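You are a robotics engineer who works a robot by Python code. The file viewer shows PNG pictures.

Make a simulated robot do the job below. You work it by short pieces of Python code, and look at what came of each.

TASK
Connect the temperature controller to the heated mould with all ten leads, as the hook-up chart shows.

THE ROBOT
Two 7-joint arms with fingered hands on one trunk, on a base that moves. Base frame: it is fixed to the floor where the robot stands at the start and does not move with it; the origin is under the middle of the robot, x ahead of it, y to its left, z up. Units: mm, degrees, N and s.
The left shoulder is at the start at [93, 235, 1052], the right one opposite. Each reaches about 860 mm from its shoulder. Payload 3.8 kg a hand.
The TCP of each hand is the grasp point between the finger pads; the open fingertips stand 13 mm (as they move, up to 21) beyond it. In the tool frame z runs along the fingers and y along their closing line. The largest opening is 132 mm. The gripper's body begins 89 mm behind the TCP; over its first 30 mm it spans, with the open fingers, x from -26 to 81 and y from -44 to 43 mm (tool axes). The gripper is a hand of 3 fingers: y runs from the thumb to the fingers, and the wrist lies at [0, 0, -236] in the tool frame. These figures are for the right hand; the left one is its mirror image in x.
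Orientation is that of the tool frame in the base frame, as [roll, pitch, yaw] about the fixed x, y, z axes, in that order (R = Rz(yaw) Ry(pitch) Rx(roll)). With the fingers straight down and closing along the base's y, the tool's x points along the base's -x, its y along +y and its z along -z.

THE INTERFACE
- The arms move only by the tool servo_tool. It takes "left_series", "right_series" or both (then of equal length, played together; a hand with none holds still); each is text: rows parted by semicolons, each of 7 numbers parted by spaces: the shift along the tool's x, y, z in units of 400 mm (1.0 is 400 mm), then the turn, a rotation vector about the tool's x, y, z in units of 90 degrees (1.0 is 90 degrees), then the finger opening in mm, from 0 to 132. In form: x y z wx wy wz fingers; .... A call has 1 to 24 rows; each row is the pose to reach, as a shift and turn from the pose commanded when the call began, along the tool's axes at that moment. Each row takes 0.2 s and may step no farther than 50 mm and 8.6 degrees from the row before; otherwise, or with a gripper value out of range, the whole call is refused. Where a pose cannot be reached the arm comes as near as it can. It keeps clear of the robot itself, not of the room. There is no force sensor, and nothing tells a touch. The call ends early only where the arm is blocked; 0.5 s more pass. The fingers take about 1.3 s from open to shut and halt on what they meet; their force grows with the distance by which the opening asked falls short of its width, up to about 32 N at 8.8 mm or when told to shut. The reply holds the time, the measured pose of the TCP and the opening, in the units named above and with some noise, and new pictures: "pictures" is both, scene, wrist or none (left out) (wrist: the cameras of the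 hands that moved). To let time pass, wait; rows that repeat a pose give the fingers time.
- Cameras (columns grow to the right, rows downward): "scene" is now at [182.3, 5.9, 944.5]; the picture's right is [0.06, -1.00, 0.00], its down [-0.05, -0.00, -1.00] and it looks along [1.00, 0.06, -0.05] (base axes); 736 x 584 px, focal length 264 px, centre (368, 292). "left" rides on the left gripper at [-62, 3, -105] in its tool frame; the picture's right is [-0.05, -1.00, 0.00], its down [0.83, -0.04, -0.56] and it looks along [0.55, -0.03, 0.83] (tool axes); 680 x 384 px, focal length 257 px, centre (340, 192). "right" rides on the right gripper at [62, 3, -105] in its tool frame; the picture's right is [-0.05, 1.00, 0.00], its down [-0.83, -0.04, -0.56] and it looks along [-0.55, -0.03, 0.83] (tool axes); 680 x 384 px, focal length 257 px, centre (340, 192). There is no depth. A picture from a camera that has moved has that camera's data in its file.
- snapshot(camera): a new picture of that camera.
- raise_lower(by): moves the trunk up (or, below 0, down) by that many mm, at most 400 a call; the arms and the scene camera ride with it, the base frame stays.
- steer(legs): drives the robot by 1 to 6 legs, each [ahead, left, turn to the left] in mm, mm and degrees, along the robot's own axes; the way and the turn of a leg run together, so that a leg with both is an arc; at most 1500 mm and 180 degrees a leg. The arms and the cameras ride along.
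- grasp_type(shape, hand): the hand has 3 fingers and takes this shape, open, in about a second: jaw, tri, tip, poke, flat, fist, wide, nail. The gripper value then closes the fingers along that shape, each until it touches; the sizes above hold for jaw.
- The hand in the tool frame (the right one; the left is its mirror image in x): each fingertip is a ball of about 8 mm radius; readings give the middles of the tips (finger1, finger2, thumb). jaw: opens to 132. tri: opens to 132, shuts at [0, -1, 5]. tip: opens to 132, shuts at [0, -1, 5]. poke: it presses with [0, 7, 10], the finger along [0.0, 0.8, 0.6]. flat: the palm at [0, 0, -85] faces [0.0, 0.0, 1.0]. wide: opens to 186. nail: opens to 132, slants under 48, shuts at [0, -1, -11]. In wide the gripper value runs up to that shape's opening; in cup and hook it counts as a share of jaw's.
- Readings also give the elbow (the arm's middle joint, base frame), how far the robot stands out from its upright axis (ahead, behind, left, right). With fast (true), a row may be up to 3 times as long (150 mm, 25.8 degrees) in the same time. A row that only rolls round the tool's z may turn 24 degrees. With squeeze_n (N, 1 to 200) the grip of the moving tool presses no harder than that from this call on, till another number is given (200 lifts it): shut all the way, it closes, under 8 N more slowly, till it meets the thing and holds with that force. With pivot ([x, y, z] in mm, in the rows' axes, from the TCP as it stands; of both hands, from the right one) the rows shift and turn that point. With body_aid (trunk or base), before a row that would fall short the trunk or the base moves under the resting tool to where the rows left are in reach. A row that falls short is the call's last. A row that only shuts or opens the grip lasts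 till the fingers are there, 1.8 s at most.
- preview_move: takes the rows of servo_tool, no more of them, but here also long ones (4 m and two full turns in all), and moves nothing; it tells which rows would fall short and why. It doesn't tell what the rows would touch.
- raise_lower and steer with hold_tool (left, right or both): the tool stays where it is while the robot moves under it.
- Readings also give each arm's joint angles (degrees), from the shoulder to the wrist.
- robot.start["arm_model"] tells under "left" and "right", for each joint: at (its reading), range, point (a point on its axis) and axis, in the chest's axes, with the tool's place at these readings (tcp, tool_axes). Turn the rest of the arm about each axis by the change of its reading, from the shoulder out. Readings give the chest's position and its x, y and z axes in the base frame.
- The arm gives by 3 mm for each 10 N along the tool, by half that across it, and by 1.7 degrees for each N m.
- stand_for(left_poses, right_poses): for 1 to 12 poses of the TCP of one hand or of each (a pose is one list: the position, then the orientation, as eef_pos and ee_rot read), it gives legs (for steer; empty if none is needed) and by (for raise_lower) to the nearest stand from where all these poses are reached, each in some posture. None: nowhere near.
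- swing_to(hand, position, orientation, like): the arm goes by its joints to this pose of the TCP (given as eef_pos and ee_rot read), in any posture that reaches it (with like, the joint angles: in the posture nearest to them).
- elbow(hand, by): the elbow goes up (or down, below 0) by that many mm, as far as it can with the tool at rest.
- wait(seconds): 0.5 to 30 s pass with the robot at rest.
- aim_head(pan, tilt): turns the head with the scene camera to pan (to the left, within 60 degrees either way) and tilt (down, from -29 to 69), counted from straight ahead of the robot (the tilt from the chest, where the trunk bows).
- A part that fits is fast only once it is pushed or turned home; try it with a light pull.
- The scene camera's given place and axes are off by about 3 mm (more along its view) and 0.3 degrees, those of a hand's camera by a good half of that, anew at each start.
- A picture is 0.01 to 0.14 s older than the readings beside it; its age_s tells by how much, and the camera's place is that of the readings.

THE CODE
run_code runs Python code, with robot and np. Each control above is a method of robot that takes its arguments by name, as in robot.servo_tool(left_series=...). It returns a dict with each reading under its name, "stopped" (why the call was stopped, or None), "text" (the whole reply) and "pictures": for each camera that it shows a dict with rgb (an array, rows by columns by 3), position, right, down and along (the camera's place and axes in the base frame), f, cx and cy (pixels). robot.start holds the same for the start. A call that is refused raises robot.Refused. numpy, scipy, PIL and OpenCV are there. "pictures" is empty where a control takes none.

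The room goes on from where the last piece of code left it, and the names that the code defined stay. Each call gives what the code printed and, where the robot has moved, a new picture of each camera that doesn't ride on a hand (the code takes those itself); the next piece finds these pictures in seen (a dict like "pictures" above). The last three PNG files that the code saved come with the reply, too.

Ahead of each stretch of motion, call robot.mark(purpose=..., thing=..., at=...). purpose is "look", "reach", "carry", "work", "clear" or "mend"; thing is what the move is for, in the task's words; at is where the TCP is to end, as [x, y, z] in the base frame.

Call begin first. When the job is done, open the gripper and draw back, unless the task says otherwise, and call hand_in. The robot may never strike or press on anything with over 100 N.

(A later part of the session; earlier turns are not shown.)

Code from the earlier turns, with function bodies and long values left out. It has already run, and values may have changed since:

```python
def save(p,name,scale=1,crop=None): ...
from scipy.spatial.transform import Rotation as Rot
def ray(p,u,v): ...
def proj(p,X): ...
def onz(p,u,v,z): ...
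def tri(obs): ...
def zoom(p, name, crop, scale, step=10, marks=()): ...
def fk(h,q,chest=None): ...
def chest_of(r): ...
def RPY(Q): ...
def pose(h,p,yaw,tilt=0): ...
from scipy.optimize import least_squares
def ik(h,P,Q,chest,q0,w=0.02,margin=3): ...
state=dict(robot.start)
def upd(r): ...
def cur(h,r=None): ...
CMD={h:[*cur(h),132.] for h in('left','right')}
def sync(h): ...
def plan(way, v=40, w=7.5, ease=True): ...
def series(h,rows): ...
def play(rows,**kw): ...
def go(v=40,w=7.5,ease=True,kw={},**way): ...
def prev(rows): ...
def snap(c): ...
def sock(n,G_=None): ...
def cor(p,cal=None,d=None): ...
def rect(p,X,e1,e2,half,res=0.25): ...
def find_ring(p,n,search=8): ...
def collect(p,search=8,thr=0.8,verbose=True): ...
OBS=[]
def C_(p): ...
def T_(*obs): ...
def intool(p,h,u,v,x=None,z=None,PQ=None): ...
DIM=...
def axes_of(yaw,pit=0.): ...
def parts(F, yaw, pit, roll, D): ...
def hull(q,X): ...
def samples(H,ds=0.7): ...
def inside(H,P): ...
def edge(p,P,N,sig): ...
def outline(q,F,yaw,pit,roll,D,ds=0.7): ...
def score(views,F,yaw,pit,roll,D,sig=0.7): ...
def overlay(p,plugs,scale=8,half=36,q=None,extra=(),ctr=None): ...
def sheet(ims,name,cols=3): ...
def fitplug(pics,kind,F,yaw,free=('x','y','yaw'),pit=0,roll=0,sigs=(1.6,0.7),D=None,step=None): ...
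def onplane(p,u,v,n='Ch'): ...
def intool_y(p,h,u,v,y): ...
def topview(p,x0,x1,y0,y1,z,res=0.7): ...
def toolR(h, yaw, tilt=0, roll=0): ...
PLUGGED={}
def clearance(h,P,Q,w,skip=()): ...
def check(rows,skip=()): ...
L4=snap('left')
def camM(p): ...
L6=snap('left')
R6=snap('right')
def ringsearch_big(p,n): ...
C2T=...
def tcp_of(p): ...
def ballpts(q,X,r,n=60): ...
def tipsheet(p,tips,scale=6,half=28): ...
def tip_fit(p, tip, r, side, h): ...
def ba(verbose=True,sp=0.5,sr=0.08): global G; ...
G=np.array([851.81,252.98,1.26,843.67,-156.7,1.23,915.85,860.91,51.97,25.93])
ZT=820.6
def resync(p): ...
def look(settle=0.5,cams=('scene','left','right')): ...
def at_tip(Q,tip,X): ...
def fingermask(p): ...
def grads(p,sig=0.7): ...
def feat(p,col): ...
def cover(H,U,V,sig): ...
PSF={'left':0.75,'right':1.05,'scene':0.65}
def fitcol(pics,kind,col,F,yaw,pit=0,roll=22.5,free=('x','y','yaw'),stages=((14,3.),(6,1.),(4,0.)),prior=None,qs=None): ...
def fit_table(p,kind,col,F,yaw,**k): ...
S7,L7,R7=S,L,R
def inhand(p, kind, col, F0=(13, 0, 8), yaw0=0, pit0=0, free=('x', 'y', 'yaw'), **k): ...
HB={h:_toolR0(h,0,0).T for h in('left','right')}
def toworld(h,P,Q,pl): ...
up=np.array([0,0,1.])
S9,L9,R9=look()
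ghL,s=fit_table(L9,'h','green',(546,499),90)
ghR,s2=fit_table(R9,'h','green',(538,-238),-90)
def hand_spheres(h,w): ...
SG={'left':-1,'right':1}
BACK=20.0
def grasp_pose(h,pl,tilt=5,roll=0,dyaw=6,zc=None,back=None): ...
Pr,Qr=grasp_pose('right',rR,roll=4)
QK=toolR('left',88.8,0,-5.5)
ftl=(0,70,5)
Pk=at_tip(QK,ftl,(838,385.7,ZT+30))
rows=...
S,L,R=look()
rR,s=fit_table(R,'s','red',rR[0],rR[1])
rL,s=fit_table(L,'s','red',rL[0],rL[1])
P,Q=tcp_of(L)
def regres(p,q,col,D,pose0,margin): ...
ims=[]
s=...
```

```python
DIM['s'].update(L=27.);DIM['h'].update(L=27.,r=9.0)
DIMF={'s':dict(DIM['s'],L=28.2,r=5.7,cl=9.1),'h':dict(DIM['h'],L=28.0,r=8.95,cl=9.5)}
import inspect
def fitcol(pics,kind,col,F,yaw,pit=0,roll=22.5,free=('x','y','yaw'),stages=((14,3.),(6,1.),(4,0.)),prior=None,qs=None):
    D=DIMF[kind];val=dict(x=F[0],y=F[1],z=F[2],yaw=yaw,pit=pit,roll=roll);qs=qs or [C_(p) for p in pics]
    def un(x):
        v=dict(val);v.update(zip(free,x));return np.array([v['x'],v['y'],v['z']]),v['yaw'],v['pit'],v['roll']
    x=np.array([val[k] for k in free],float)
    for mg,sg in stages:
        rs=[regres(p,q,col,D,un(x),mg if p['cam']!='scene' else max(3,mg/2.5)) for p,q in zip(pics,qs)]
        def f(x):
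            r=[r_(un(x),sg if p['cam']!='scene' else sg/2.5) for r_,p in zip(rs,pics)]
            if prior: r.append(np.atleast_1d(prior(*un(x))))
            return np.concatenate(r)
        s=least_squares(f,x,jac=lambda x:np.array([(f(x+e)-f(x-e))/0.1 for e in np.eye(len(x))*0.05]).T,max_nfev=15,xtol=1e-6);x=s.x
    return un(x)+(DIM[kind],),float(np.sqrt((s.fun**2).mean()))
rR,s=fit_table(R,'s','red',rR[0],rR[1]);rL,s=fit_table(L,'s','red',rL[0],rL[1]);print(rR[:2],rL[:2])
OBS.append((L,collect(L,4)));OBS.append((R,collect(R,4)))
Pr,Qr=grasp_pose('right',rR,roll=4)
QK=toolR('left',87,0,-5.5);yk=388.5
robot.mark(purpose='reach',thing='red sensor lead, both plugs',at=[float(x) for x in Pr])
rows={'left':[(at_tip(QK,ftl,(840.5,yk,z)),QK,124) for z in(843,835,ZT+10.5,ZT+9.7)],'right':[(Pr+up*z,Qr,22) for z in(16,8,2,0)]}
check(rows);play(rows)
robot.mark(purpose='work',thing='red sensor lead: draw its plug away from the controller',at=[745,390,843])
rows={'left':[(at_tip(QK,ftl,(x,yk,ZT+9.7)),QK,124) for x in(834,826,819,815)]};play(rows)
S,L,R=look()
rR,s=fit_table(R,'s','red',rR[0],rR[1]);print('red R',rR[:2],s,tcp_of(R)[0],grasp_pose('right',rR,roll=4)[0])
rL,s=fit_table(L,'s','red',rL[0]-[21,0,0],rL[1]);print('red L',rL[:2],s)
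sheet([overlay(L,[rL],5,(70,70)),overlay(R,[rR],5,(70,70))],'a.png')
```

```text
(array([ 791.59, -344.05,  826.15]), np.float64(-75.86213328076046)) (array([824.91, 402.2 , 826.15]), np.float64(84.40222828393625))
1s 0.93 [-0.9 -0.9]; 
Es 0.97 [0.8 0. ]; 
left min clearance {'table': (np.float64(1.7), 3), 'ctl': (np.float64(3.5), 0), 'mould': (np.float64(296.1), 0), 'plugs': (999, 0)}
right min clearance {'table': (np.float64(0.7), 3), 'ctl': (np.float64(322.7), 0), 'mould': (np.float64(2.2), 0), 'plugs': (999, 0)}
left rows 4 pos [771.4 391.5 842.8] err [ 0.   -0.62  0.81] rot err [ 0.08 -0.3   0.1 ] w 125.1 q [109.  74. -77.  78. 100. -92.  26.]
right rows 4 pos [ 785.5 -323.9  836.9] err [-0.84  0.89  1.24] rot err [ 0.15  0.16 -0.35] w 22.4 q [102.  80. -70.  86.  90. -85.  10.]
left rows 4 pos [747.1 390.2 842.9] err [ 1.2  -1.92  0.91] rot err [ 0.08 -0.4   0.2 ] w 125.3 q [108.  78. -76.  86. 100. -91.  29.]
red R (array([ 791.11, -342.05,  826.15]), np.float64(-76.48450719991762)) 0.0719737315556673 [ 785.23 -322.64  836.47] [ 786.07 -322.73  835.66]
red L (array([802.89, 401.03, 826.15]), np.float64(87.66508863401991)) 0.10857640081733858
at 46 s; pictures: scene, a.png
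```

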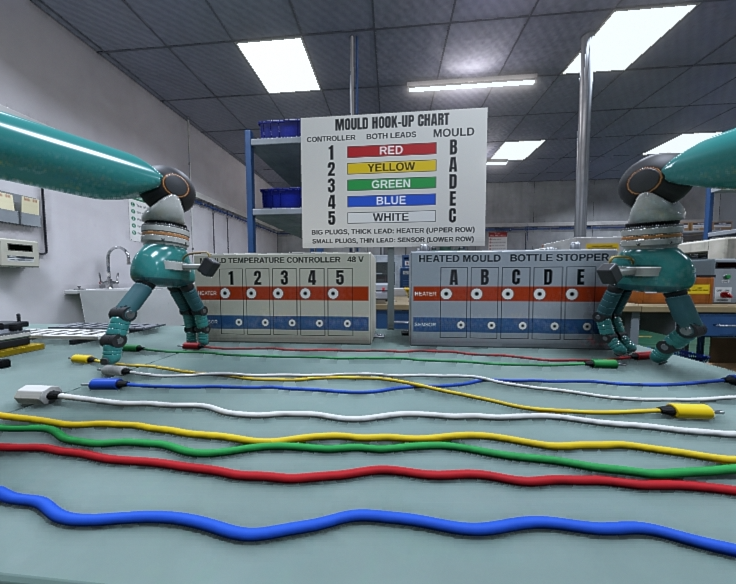

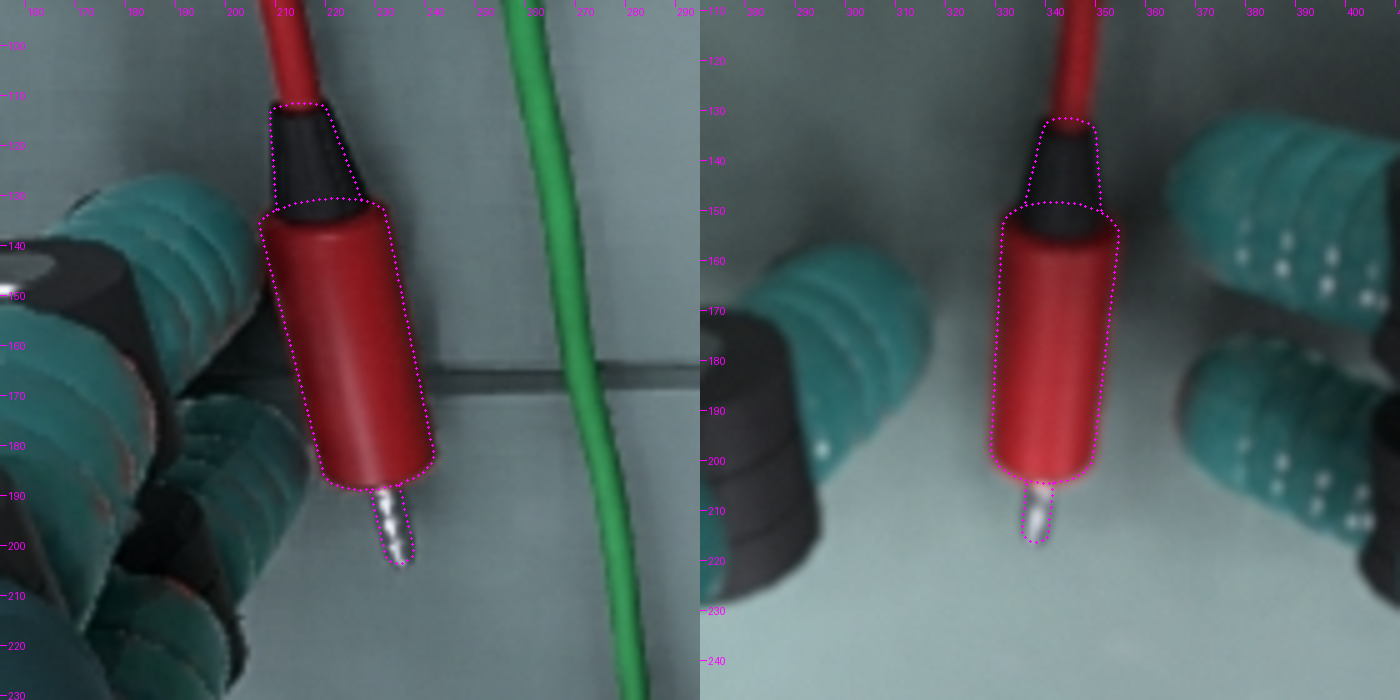

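```python
Pr,Qr=grasp_pose('right',rR,roll=4);Pl,Ql=grasp_pose('left',rL,roll=5);print(Pl,clearance('left',Pl,Ql,22))
robot.mark(purpose='reach',thing='red sensor lead, both plugs',at=[float(x) for x in Pl])
Qm=toolR('left',85,2,0)
lw=[(at_tip(QK,ftl,(817,yk,ZT+20)),QK,118),(np.array([751,388,858.]),toolR('left',86,1,-3),96),(np.array([759,386,862.]),Qm,76),(np.array([770,384,862.]),toolR('left',83,3,2),56),(np.array([782,383,861.]),toolR('left',82,4,4),38),(np.array([792,382,859.]),Ql,22),(Pl+[-2,0,21],Ql,22),(Pl+[0,0,17],Ql,22)]
rw=[(Pr,Qr,22)]+[(Pr,Qr,0)]*7
rows={'left':lw,'right':rw};check(rows);play(rows,squeeze_n=22)
print(state['right_fingertips'])
S,L,R=look()
rL,s=fit_table(L,'s','red',rL[0],rL[1]);print('red L',rL[:2],s,tcp_of(L)[0])
r,s,q=inhand(R,'s','red',(20,0,-9.5),-6);print(r[:2],s)
sheet([overlay(L,[rL],5,(70,70)),overlay(R,[r],5,(70,70),q=q)],'a.png')
```

```text
[801.6  381.11 836.01] {'table': np.float64(0.7000000000000455), 'ctl': np.float64(1.455353071988771), 'mould': np.float64(277.96069729818635), 'plugs': 999}
left min clearance {'table': (np.float64(12.3), 0), 'ctl': (np.float64(1.5), 7), 'mould': (np.float64(278.0), 7), 'plugs': (999, 0)}
right min clearance {'table': (np.float64(0.7), 0), 'ctl': (np.float64(320.2), 0), 'mould': (np.float64(2.5), 0), 'plugs': (999, 0)}
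left rows 8 pos [801.3 380.5 853.8] err [-0.3  -0.61  0.79] rot err [ 0.07 -0.21 -0.28] w 26.2 q [109.  74. -75.  84.  90. -86.  26.]
right rows 8 pos [ 786.6 -324.6  837.2] err [ 0.53 -1.87  1.54] rot err [ 0.1  -0.28 -0.09] w 5.4 q [102.  80. -70.  86.  90. -84.  11.]
[[12.4, 10.5, 5.1], [-11.6, 9.3, 4.7], [-0.2, -11.6, 3.8]]
red L (array([804.02, 402.41, 826.15]), np.float64(87.50619553096082)) 0.10379370432125645 [801.19 380.9  853.75]
(array([19.13, -1.86, -9.5 ]), np.float64(-3.4841928456380895)) 0.1391385315571655
at 48 s; pictures: scene, a.png
```

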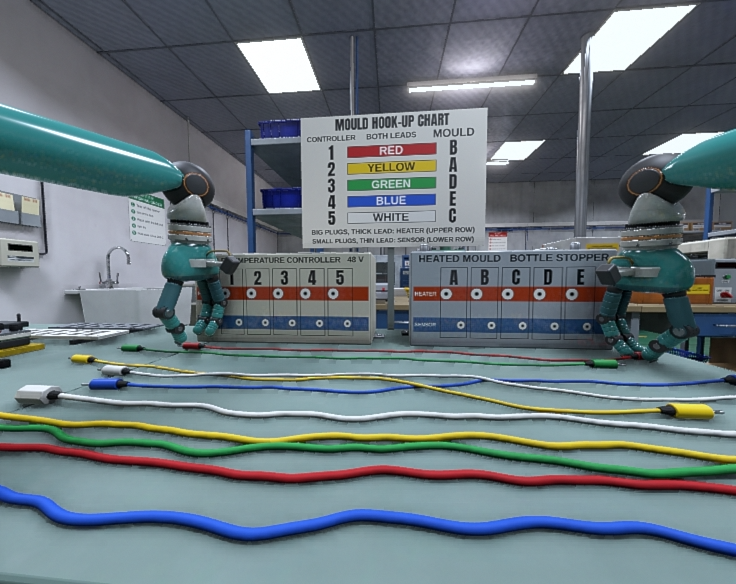

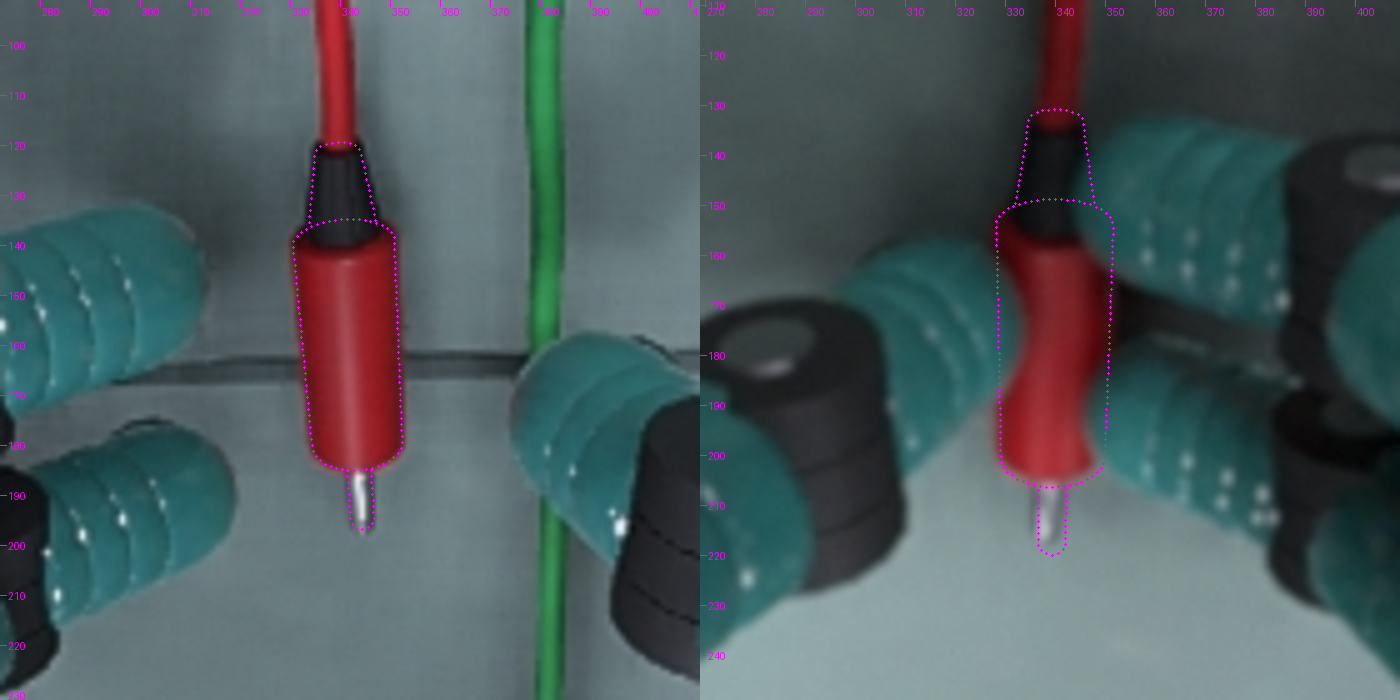

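```python
Pl,Ql=grasp_pose('left',rL,roll=6);Pl=Pl+[-1,0,-0.5];print(Pl,clearance('left',Pl,Ql,21))
rows={'left':[(Pl+up*z,Ql,21) for z in(10,3,0)]};play(rows)
S,L,R=look(0.3)
rL,s=fit_table(L,'s','red',rL[0],rL[1]);P2,Q2=grasp_pose('left',rL,roll=6);print('red L',rL[:2],s,tcp_of(L)[0],P2)
ims=[overlay(L,[rL],5,(70,70))]
d=P2-tcp_of(L)[0];f=axes_of(rL[1])[0];al=d@f;print('along',al)
P3=CMD['left'][0]+f*(al if abs(al)>0.5 else 0)
play({'left':[(P3,Ql,21),(P3,Ql,0)] if abs(al)>0.5 else [(P3,Ql,0)]},squeeze_n=18)
S,L,R=look(0.3);LT,RT=L,R
robot.mark(purpose='carry',thing='red sensor lead',at=[795,-131,872])
pl,Ql,_=CMD['left'];pr,Qr,_=CMD['right']
play({'left':[(pl+[-1,0,6],Ql,0),(pl+[-3,-1,15],Ql,0),(pl+[-8,-4,30],Ql,0)],'right':[(pr+[0,0,6],Qr,0),(pr+[-2,1,15],Qr,0),(pr+[-6,4,30],Qr,0)]})
print(state['left_fingertips'],state['right_fingertips'])
S,L,R=look()
for p in(L,R):
    r,s,q=inhand(p,'s','red',(20,0,-12),-6*SG[p['cam']],-5);print(r[:2],s);ims.append(overlay(p,[r],5,(70,70),q=q))
sheet(ims,'a.png',2)
```

```text
[801.59 382.51 835.85] {'table': np.float64(0.25206535045356304), 'ctl': np.float64(2.6827140278555124), 'mould': np.float64(280.17535642232554), 'plugs': 999}
left rows 3 pos [803.2 382.  837.3] err [ 1.61 -0.51  1.45] rot err [-0.18  0.13  0.3 ] w 19.3 q [107.  74. -76.  84.  89. -83.  27.]
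red L (array([804.3 , 402.8 , 826.15]), np.float64(87.31033894929958)) 0.10295850834340864 [802.6  382.41 836.97] [802.8  382.91 836.35]
along 0.5049445086124404
left rows 2 pos [804.3 382.2 836. ] err [ 1.67 -0.72 -0.97] rot err [-0.21 -0.07 -0.21] w 4.5 q [107.  74. -76.  84.  89. -83.  26.]
left rows 3 pos [797.1 379.4 865.7] err [ 0.72  0.81 -0.58] rot err [0.   0.   0.19] w 3.8 q [109.  76. -74.  87.  90. -86.  27.]
right rows 3 pos [ 781.1 -319.2  864.6] err [-0.19  0.68 -0.36] rot err [-0.16 -0.12 -0.19] w 5.5 q [104.  81. -69.  87.  91. -88.  12.]
[[-12.4, 11.5, 5.7], [12.1, 9.9, 6.1], [0.2, -10.6, 4.0]] [[11.7, 8.5, 4.7], [-11.6, 9.3, 4.7], [-0.2, -11.6, 3.8]]
(array([ 18.4 ,   1.45, -12.  ]), np.float64(5.26852231299761)) 0.12070343477984351
(array([ 19.24,  -2.5 , -12.  ]), np.float64(-4.5712132528719565)) 0.11576289791969817
at 52 s; pictures: scene, a.png
```

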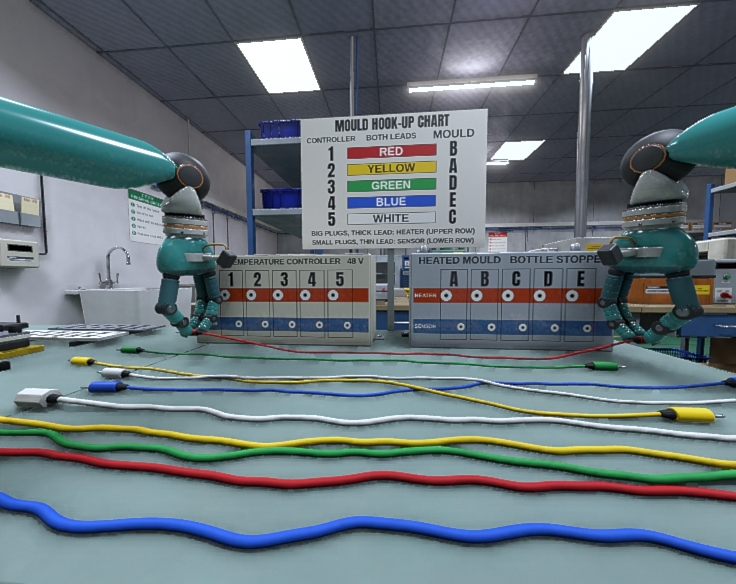

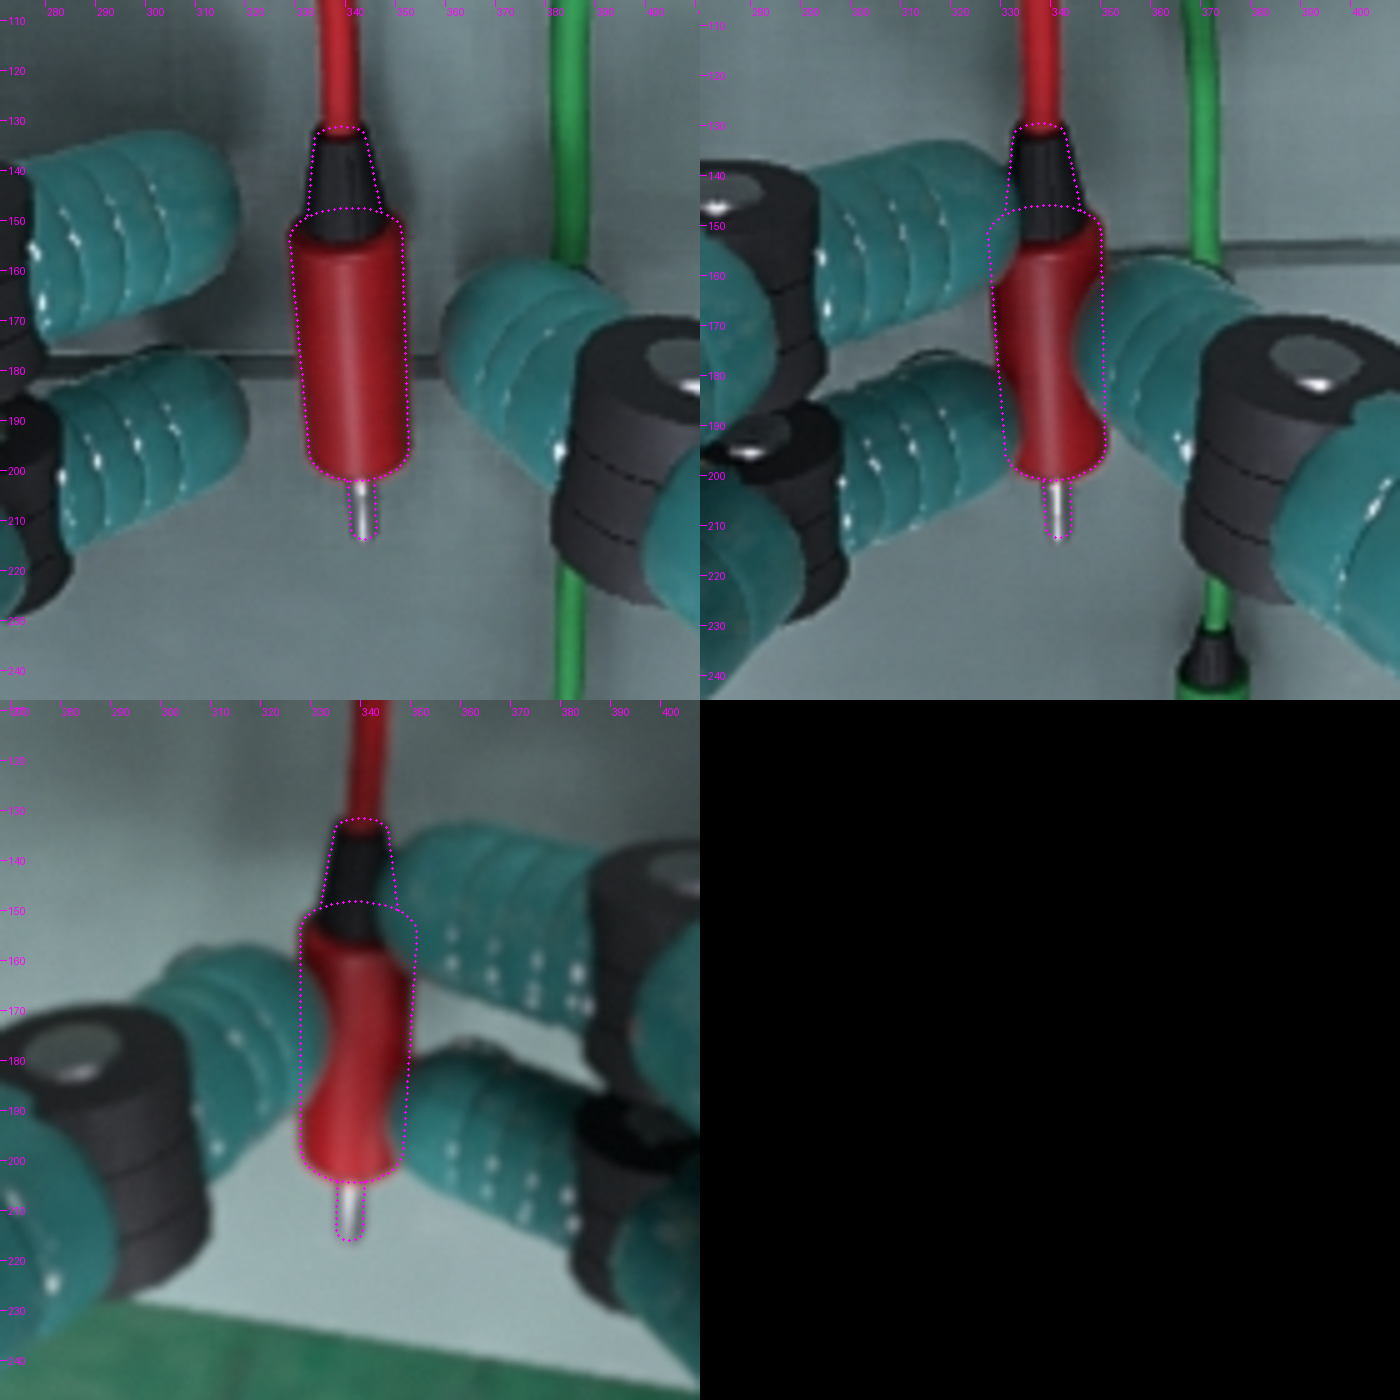

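```python
IH={}
for p in(L,R): IH[p['cam']]=inhand(p,'s','red',(20,0,-12),-6*SG[p['cam']],-5)[0]
def ins_pose(h,n,gap,pl=None):
    pl=pl or IH[h];X,nr,lf=sock(n);A=np.array([nr,lf,up]).T;Bm=np.array(axes_of(pl[1],pl[2])).T;W=A@Bm.T
    return X-nr*(gap+pl[4]['pin'])-W@pl[0],W@HB[h].T
def slerp(Qa,Qb,t): return Rot.from_rotvec(Rot.from_matrix(Qb@Qa.T).as_rotvec()*t).as_matrix()@Qa
def carry_plan(SK,gap=9,lift=22,back=16,v=36):
    way={}
    for h,n in SK.items():
        P0,Q0,_=CMD[h];P1,Q1=ins_pose(h,n,gap);nr=sock(n)[1]
        zt=max(P1[2]+lift,P0[2]+15);B=P1-nr*back
        a=P0+(B-P0)*0.33;a[2]=P0[2]+(zt-P0[2])*0.8
        b=P0+(B-P0)*0.75;b[2]=zt
        c=B.copy();c[2]=P1[2]+5
        way[h]=[(a,slerp(Q0,Q1,.3),0),(b,slerp(Q0,Q1,.75),0),(c,Q1,0),(P1,Q1,0)]
    return plan(way,v=[v,v,v*.8,9])
SK={'left':'1s','right':'Bs'}
rows=carry_plan(SK);check(rows);prev(rows)
```

```text
left min clearance {'table': (np.float64(34.2), 0), 'ctl': (np.float64(14.1), 1), 'mould': (np.float64(275.1), 17), 'plugs': (999, 0)}
right min clearance {'table': (np.float64(35.2), 0), 'ctl': (np.float64(165.5), 17), 'mould': (np.float64(14.9), 0), 'plugs': (999, 0)}
every row is in reach
left fingertips at the last pose, as now bent (base frame): [[798.0, 322.0, 864.0], [822.0, 320.0, 866.0], [812.0, 343.0, 867.0]]
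right fingertips at the last pose, as now bent (base frame): [[789.0, -122.0, 862.0], [813.0, -120.0, 864.0], [802.0, -142.0, 865.0]]
at 52 s; pictures: scene
```

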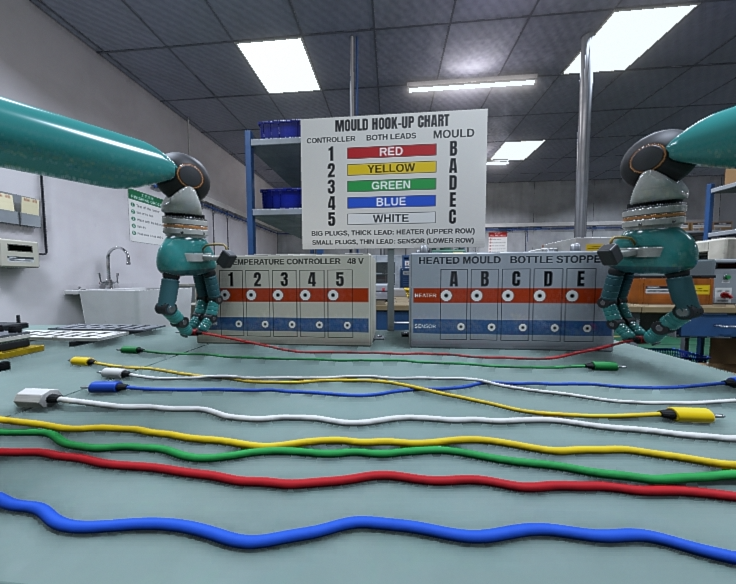

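```python
robot.mark(purpose='carry',thing='red sensor lead to sockets 1 and B',at=[float(x) for x in rows['right'][-1][0]])
play(rows)
S,L,R=look()
print({h:CMD[h][0] for h in CMD},[rows[h][-1][0] for h in rows])
for p in(S,L,R): print(p['cam'],end=' ');o=collect(p,4);p['o']=o
save(L,'l.png',2);save(R,'r.png',2)
```

```text
left rows 18 pos [812.1 331.2 870.2] err [ 0.87 -0.74 -0.02] rot err [ 0.03 -0.12  0.19] w 3.5 q [110.  70. -72.  81.  93. -88. -59.]
right rows 18 pos [ 800.1 -131.4  867.9] err [-1.06 -2.31 -2.24] rot err [-0.11  0.18  0.09] w 4.9 q [111.  59. -69.  84.  89. -91. -43.]
{'left': array([811.67, 331.22, 870.56]), 'right': array([ 801.16, -131.39,  867.66])} [array([811.23, 331.94, 870.22]), array([ 801.16, -129.09,  870.14])]
scene 1h 0.94 [0.  0.1]; 2s 0.97 [-0.1  0. ]; 3h 0.97 [0.  0.1]; 3s 0.98 [0. 0.]; 4h 0.97 [-0.1  0.1]; 4s 0.98 [-0.1 -0.1]; 5h 0.98 [0. 0.]; 5s 0.97 [-0.  0.]; Ah 0.96 [-0.1  0.1]; As 0.97 [-0.1 -0. ]; Ch 0.98 [-0.1  0. ]; Cs 0.94 [0.2 0.3]; Ds 0.98 [-0. -0.]; Eh 0.98 [0.1 0. ]; Es 0.98 [-0.   0.1]; 
left 1h 0.89 [ 1.3 -1.1]; 1s 0.94 [ 1.  -1.7]; 2h 0.95 [ 0.8 -1.1]; 4h 0.95 [ 0.1 -1.1]; 4s 0.95 [-0.3 -1.6]; 
right Bh 0.96 [ 1.5 -0. ]; Bs 0.97 [ 1.5 -0.2]; Ch 0.97 [ 1.3 -0.2]; Ds 0.94 [ 1.5 -0.5]; Es 0.97 [ 0.8 -0.8];
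at 56 s; pictures: scene, l.png, r.png
```

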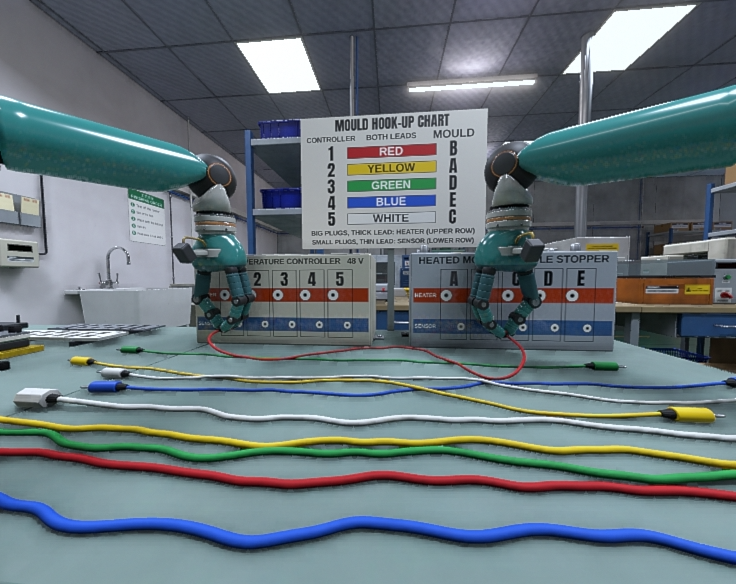

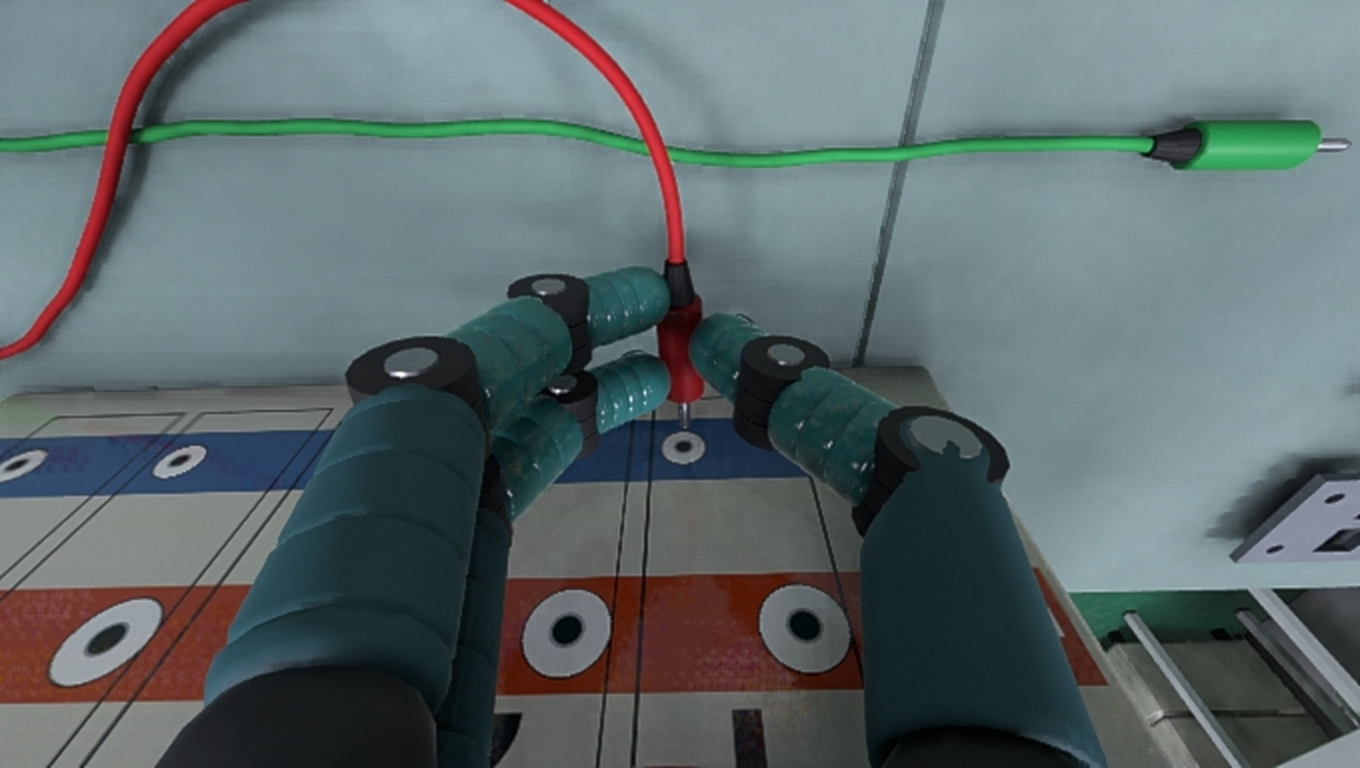

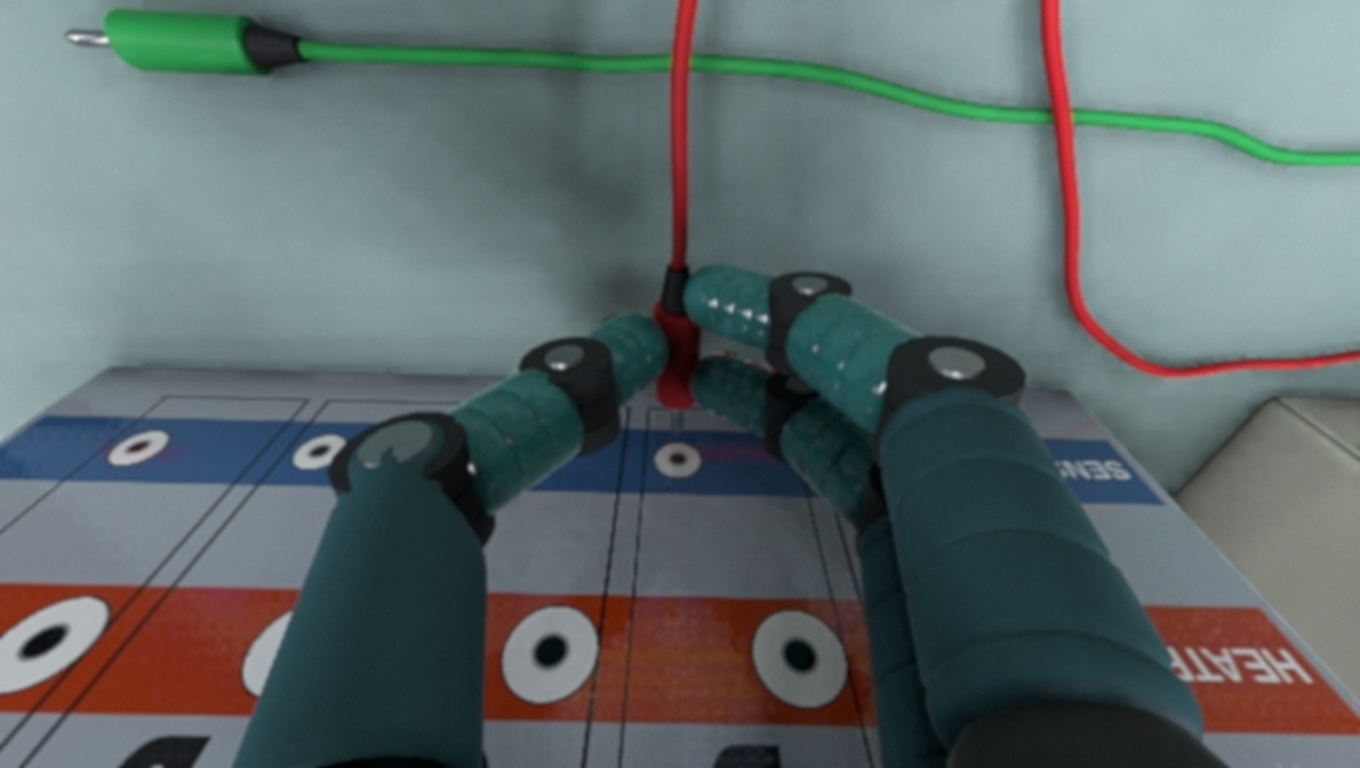

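```python
for p in(S,L,R): OBS.append((p,{k:v for k,v in p['o'].items() if not(p is S and k in('Cs','1h','Ah'))}))
ba(sp=0.8,sr=0.1,verbose=True)
def localize(p,search=4,skip=(),sp=1.2,sr=0.12):
    p.pop('d',None);o={k:v for k,v in collect(p,search,thr=0.88,verbose=False).items() if k not in skip and k not in PLUGGED};p['o']=o
    sc=p['cam']=='scene';X=np.array([sock(n)[0] for n in o]);U=np.array(list(o.values()))
    if not len(o): print('no rings');p['d']=np.zeros(6);return
    lt={k:p[k] for k in('position','right','down','along','f','cx','cy','cam')}
    f=lambda d:np.r_[(proj(cor(lt,None,d),X)-U).ravel()/(0.1 if sc else 0.25),d/np.array([sp]*3+[sr]*3)/(0.2 if sc else 1)]
    s=least_squares(f,np.zeros(6),loss='soft_l1',f_scale=2);p['d']=s.x
    e=proj(cor(lt,None,s.x),X)-U
    print(p['cam'],list(o) if not sc else len(o),'d',s.x,'rms %.2f'%np.sqrt((e**2).mean()))
for p in(S,L,R): localize(p)
def true_tcp(p):
    # tool pose in the panels' frame, from the localized camera
    t,M=C2T[p['cam']];q=cor(p,np.zeros(6),p['d']);Q=np.array([q['right'],q['down'],q['along']]).T@M.T;return q['position']-Q@t,Q
ims=[];ims2=[]
for p in(L,R):
    h=p['cam'];r,s,q=inhand(p,'s','red',IH[h][0],IH[h][1],IH[h][2]);w=toworld(h,*true_tcp(p),r);X,nr,lf=sock(SK[h]);tip=w[0]+axes_of(w[1],w[2])[0]*13
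    print(h,r[:3],s,'tip rel (in,left,up)',np.array([nr,lf,up])@(tip-X),w[1:3])
    ims.append(overlay(p,[w],8,(35,50),extra=[proj(C_(p),X)],ctr=proj(C_(p),w[0])));ims2.append(overlay(S,[w],16,(22,20),extra=[proj(C_(S),X)]))
sheet(ims,'a.png',2);sheet(ims2,'b.png',2)
```

```text
right 5 rms 0.04 [ 0.02 -0.33  0.27  0.06  0.   -0.01]
left 1 rms 0.06 [-0.12 -0.65 -0.36  0.05 -0.04  0.05]
left 3 rms 0.08 [-0.39  0.64  0.23 -0.03 -0.03 -0.03]
right 1 rms 0.07 [-0.46 -0.48 -0.24  0.03 -0.01 -0.03]
left 3 rms 0.08 [-0.38  0.61  0.22 -0.01 -0.02 -0.04]
right 1 rms 0.03 [-0.03  0.4   0.27 -0.03 -0.01  0.01]
right 1 rms 0.04 [ 0.45  0.82  0.19 -0.02  0.    0.04]
right 2 rms 0.04 [ 0.45 -1.22 -0.29  0.    0.01 -0.02]
left 1 rms 0.02 [ 0.19 -0.73 -0.18  0.02 -0.    0.02]
right 1 rms 0.01 [ 0.17 -0.23 -0.14  0.01  0.01 -0.  ]
left 5 rms 0.05 [ 0.76 -0.66  0.07  0.05  0.02 -0.  ]
right 5 rms 0.16 [ 1.02  0.05 -0.12 -0.    0.06  0.06]
gsLtip [784.68 507.73 826.08] [-0.    0.    0.12  0.13  0.15  0.08]
ysLtip [727.19 520.98 825.8 ] [ 0.12  0.05 -0.2   0.1   0.14  0.29]
rsRtip [ 791.73 -361.04  827.76] [ 0.03 -0.21 -0.12  0.28 -0.45 -0.47 -0.21  0.04]
mcorner [ 841.44 -329.98  821.11] [-0.13  0.16  0.12 -0.05 -0.17  0.17]
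G [ 851.24  252.71    1.19  843.02 -157.23    1.19  914.98  860.01   51.99   25.95] 
sd [0.46 0.4  0.09 0.43 0.41 0.09 0.71 0.73 0.05 0.04]
{'scene': array([ 2.64,  2.91, -0.84, -0.17, -0.09,  0.15]), 'left': array([-0.1 ,  1.22, -0.58,  0.08, -0.13,  0.01]), 'right': array([-0.51, -0.58,  2.89,  0.05, -0.09,  0.06])}
scene 15 d [ 0.06 -0.03  0.04  0.   -0.   -0.  ] rms 0.04
left ['1h', '1s', '2h', '4h', '4s'] d [ 0.77 -0.63  0.06  0.06  0.02  0.  ] rms 0.05
right ['Bh', 'Bs', 'Ch', 'Ds', 'Es'] d [ 1.03  0.03 -0.14 -0.01  0.06  0.07] rms 0.16
left (array([ 18.44,   2.26, -12.  ]), np.float64(6.721072554651066), -5) 0.11128979935591593 tip rel (in,left,up) [-9.17  1.48 -0.28] (np.float64(0.4685033088687946), np.float64(0.04618260665941968))
right (array([ 19.29,  -2.29, -12.  ]), np.float64(-2.9893205558212093), -5) 0.12425468185114727 tip rel (in,left,up) [-9.13 -0.31 -2.61] (np.float64(0.4176518813710569), np.float64(-0.23342941469788173))
at 56 s; pictures: a.png, b.png
```

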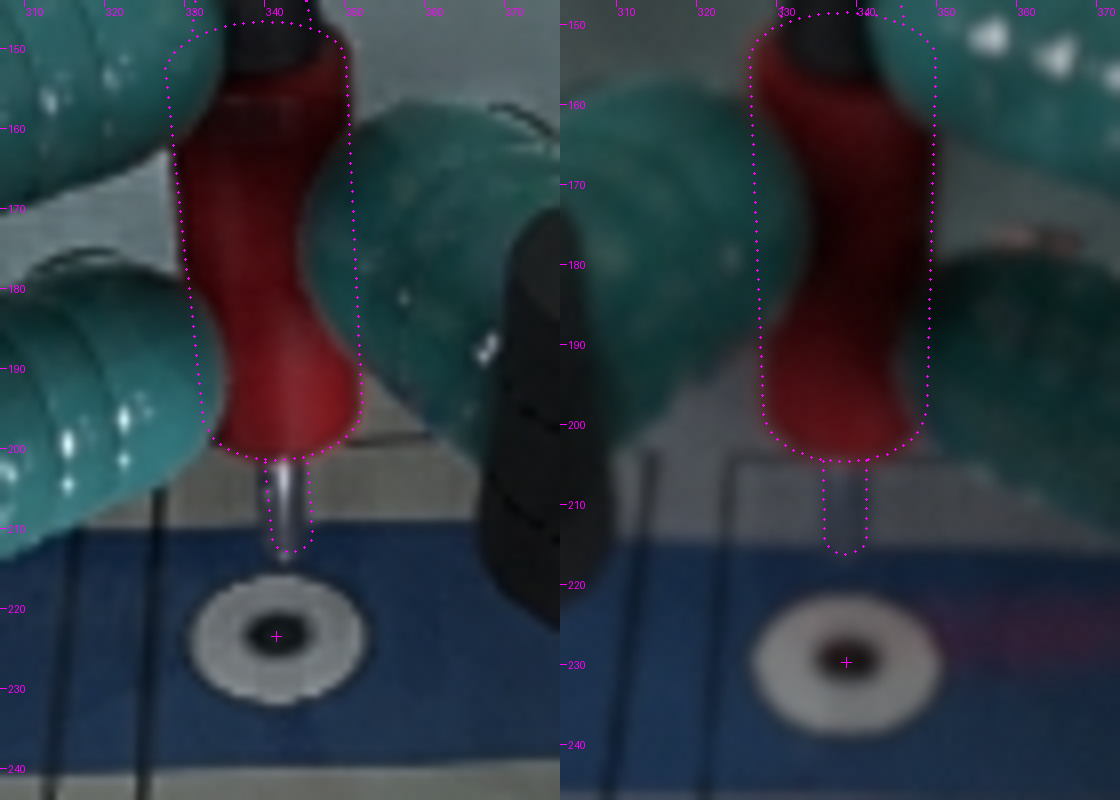

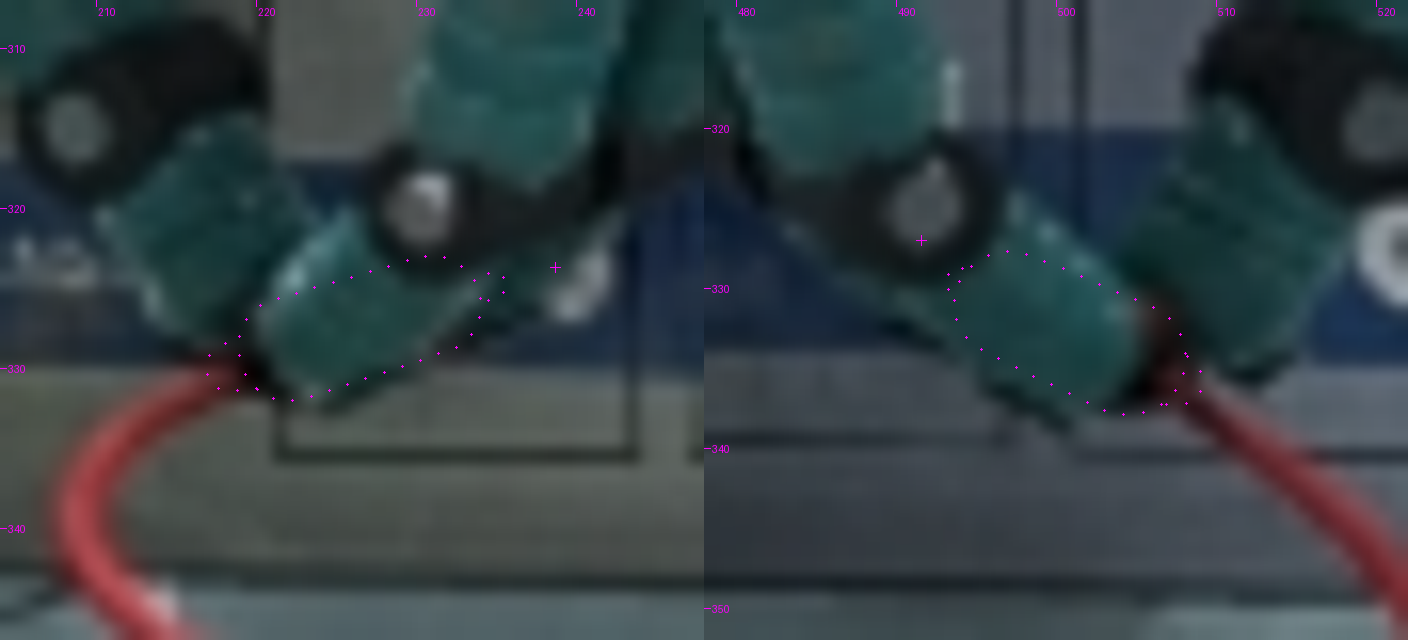

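```python
def assess(S,L,R,col,kind,name='a.png',refit=True,hands=('left','right')):
    ims=[];out={}
    for p in(L,R):
        h=p['cam']
        if h not in hands: continue
        localize(p,skip=(SK[h],))
        if refit: r,s,q=inhand(p,kind,col,IH[h][0],IH[h][1],IH[h][2],stages=((6,1.),(4,0.)));d=r[0]-IH[h][0];IH[h]=r
        else: r=IH[h];d=0;s=0
        P,Q=true_tcp(p);w=toworld(h,P,Q,r);X,nr,lf=sock(SK[h]);tip=w[0]+axes_of(w[1],w[2])[0]*DIM[kind]['pin'];rel=np.array([nr,lf,up])@(tip-X)
        print('  ',h,'in hand',r[0],'yaw %.1f pit %.1f'%r[1:3],'moved',d,'rms %.2f'%s,'| tip (in,left,up)',rel,'axis %.1f %.1f'%(w[1]+G[2],w[2]));out[h]=rel
        CMD[h][0],CMD[h][1]=P,Q
        ims.append(overlay(p,[w],7,(40,58),extra=[proj(C_(p),X)],ctr=proj(C_(p),w[0])-[0,14]))
    sheet(ims,name,2);return out
def advance(gaps,hands=('left','right'),**kw):
    rows={h:[ins_pose(h,SK[h],g)+(0,) for g in gaps] for h in hands};return play(rows,**kw)
assess(S,L,R,'red','s')
robot.mark(purpose='work',thing='red sensor lead: plug into sockets 1 and B',at=[float(x) for x in ins_pose('right',SK['right'],-13)[0]])
advance([5.5,3])
S,L,R=look();rel=assess(S,L,R,'red','s')
```

```text
left ['1h', '2h', '4h', '4s'] d [ 0.81 -0.64  0.1   0.04  0.01  0.01] rms 0.03
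   left in hand [ 18.44   2.26 -12.  ] yaw 6.7 pit -5.0 moved [0.04 0.81 0.  ] rms 0.11 | tip (in,left,up) [-9.11  1.49 -0.28] axis 1.6 0.1
right ['Bh', 'Ch', 'Ds', 'Es'] d [ 1.05  0.03 -0.12 -0.01  0.05  0.08] rms 0.18
   right in hand [ 19.29  -2.29 -12.  ] yaw -3.0 pit -5.0 moved [0.05 0.21 0.  ] rms 0.12 | tip (in,left,up) [-9.11 -0.3  -2.62] axis 1.6 -0.2
left rows 2 pos [817.9 330.5 871.8] err [ 0.58 -0.88  1.45] rot err [-0.12 -0.22  0.13] w 3.5 q [110.  68. -71.  79.  92. -88. -62.]
right rows 2 pos [ 806.3 -128.8  871.4] err [-0.94  0.36  1.12] rot err [-0.22 -0.41  0.27] w 4.9 q [112.  58. -69.  83.  89. -92. -42.]
left ['1h', '2h', '4h', '4s'] d [ 1.2  -0.42  0.77  0.05  0.06  0.09] rms 0.05
   left in hand [ 18.43   2.26 -12.  ] yaw 6.7 pit -5.0 moved [-0.01 -0.    0.  ] rms 0.10 | tip (in,left,up) [-2.49 -0.68  1.11] axis 0.1 0.1
right ['Bh', 'Ch', 'Ds', 'Es'] d [ 1.08  0.73  0.82  0.01 -0.01 -0.  ] rms 0.05
   right in hand [ 19.27  -2.19 -12.  ] yaw -2.9 pit -5.0 moved [-0.02  0.1   0.  ] rms 0.14 | tip (in,left,up) [-2.77  0.77  1.73] axis 0.2 0.3
at 56 s; pictures: scene, a.png
```

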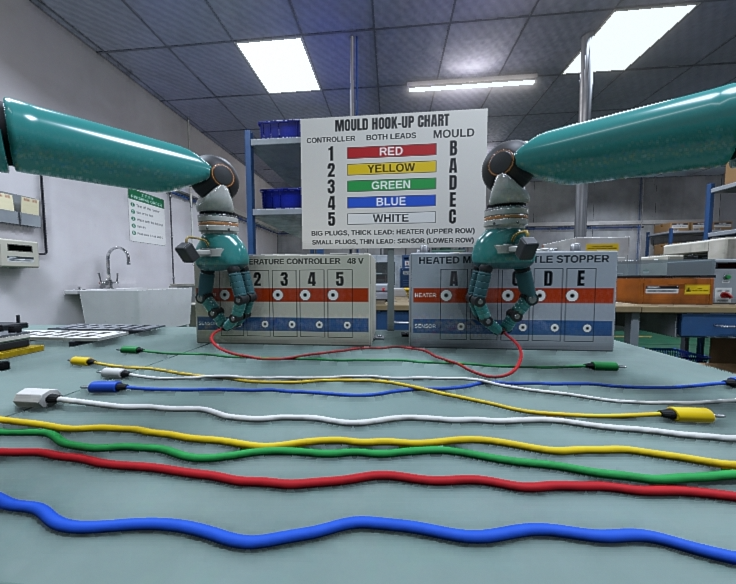

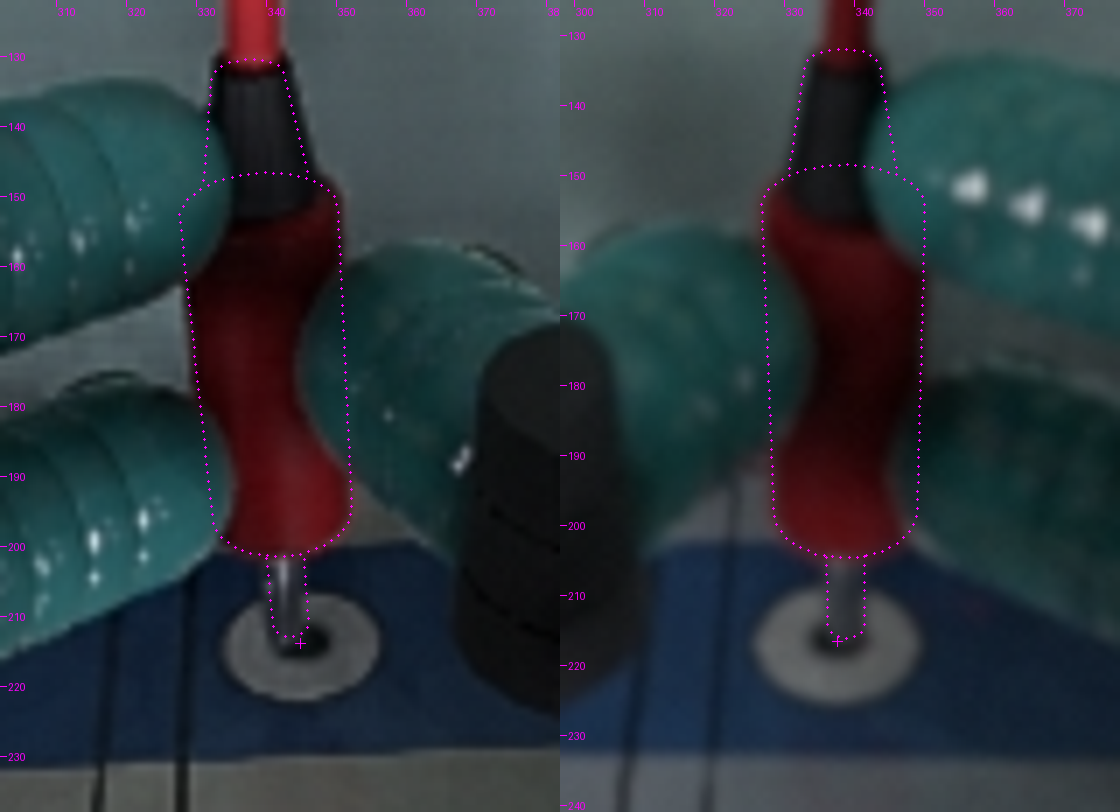

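```python
r=upd(robot.wait(seconds=1.0));print(state['t'],state['left_eef_pos'],state['right_eef_pos'])
S,L,R=look(0);rel=assess(S,L,R,'red','s')
```

```text
57.3 [817.7, 330.6, 871.7] [806.1, -128.8, 871.3]
left ['1h', '2h', '4h', '4s'] d [ 1.31 -0.36  0.88  0.05  0.05  0.1 ] rms 0.07
   left in hand [ 18.41   2.26 -12.  ] yaw 6.7 pit -5.0 moved [-0.03 -0.    0.  ] rms 0.10 | tip (in,left,up) [-2.65 -0.63  1.  ] axis 0.1 0.1
right ['Bh', 'Ch', 'Ds', 'Es'] d [ 1.06  0.7   0.75  0.   -0.01 -0.  ] rms 0.05
   right in hand [ 19.3   -2.23 -12.  ] yaw -3.0 pit -5.0 moved [ 0.03 -0.04  0.  ] rms 0.14 | tip (in,left,up) [-2.98  0.71  1.59] axis 0.1 0.4
at 57 s; pictures: scene, a.png
```

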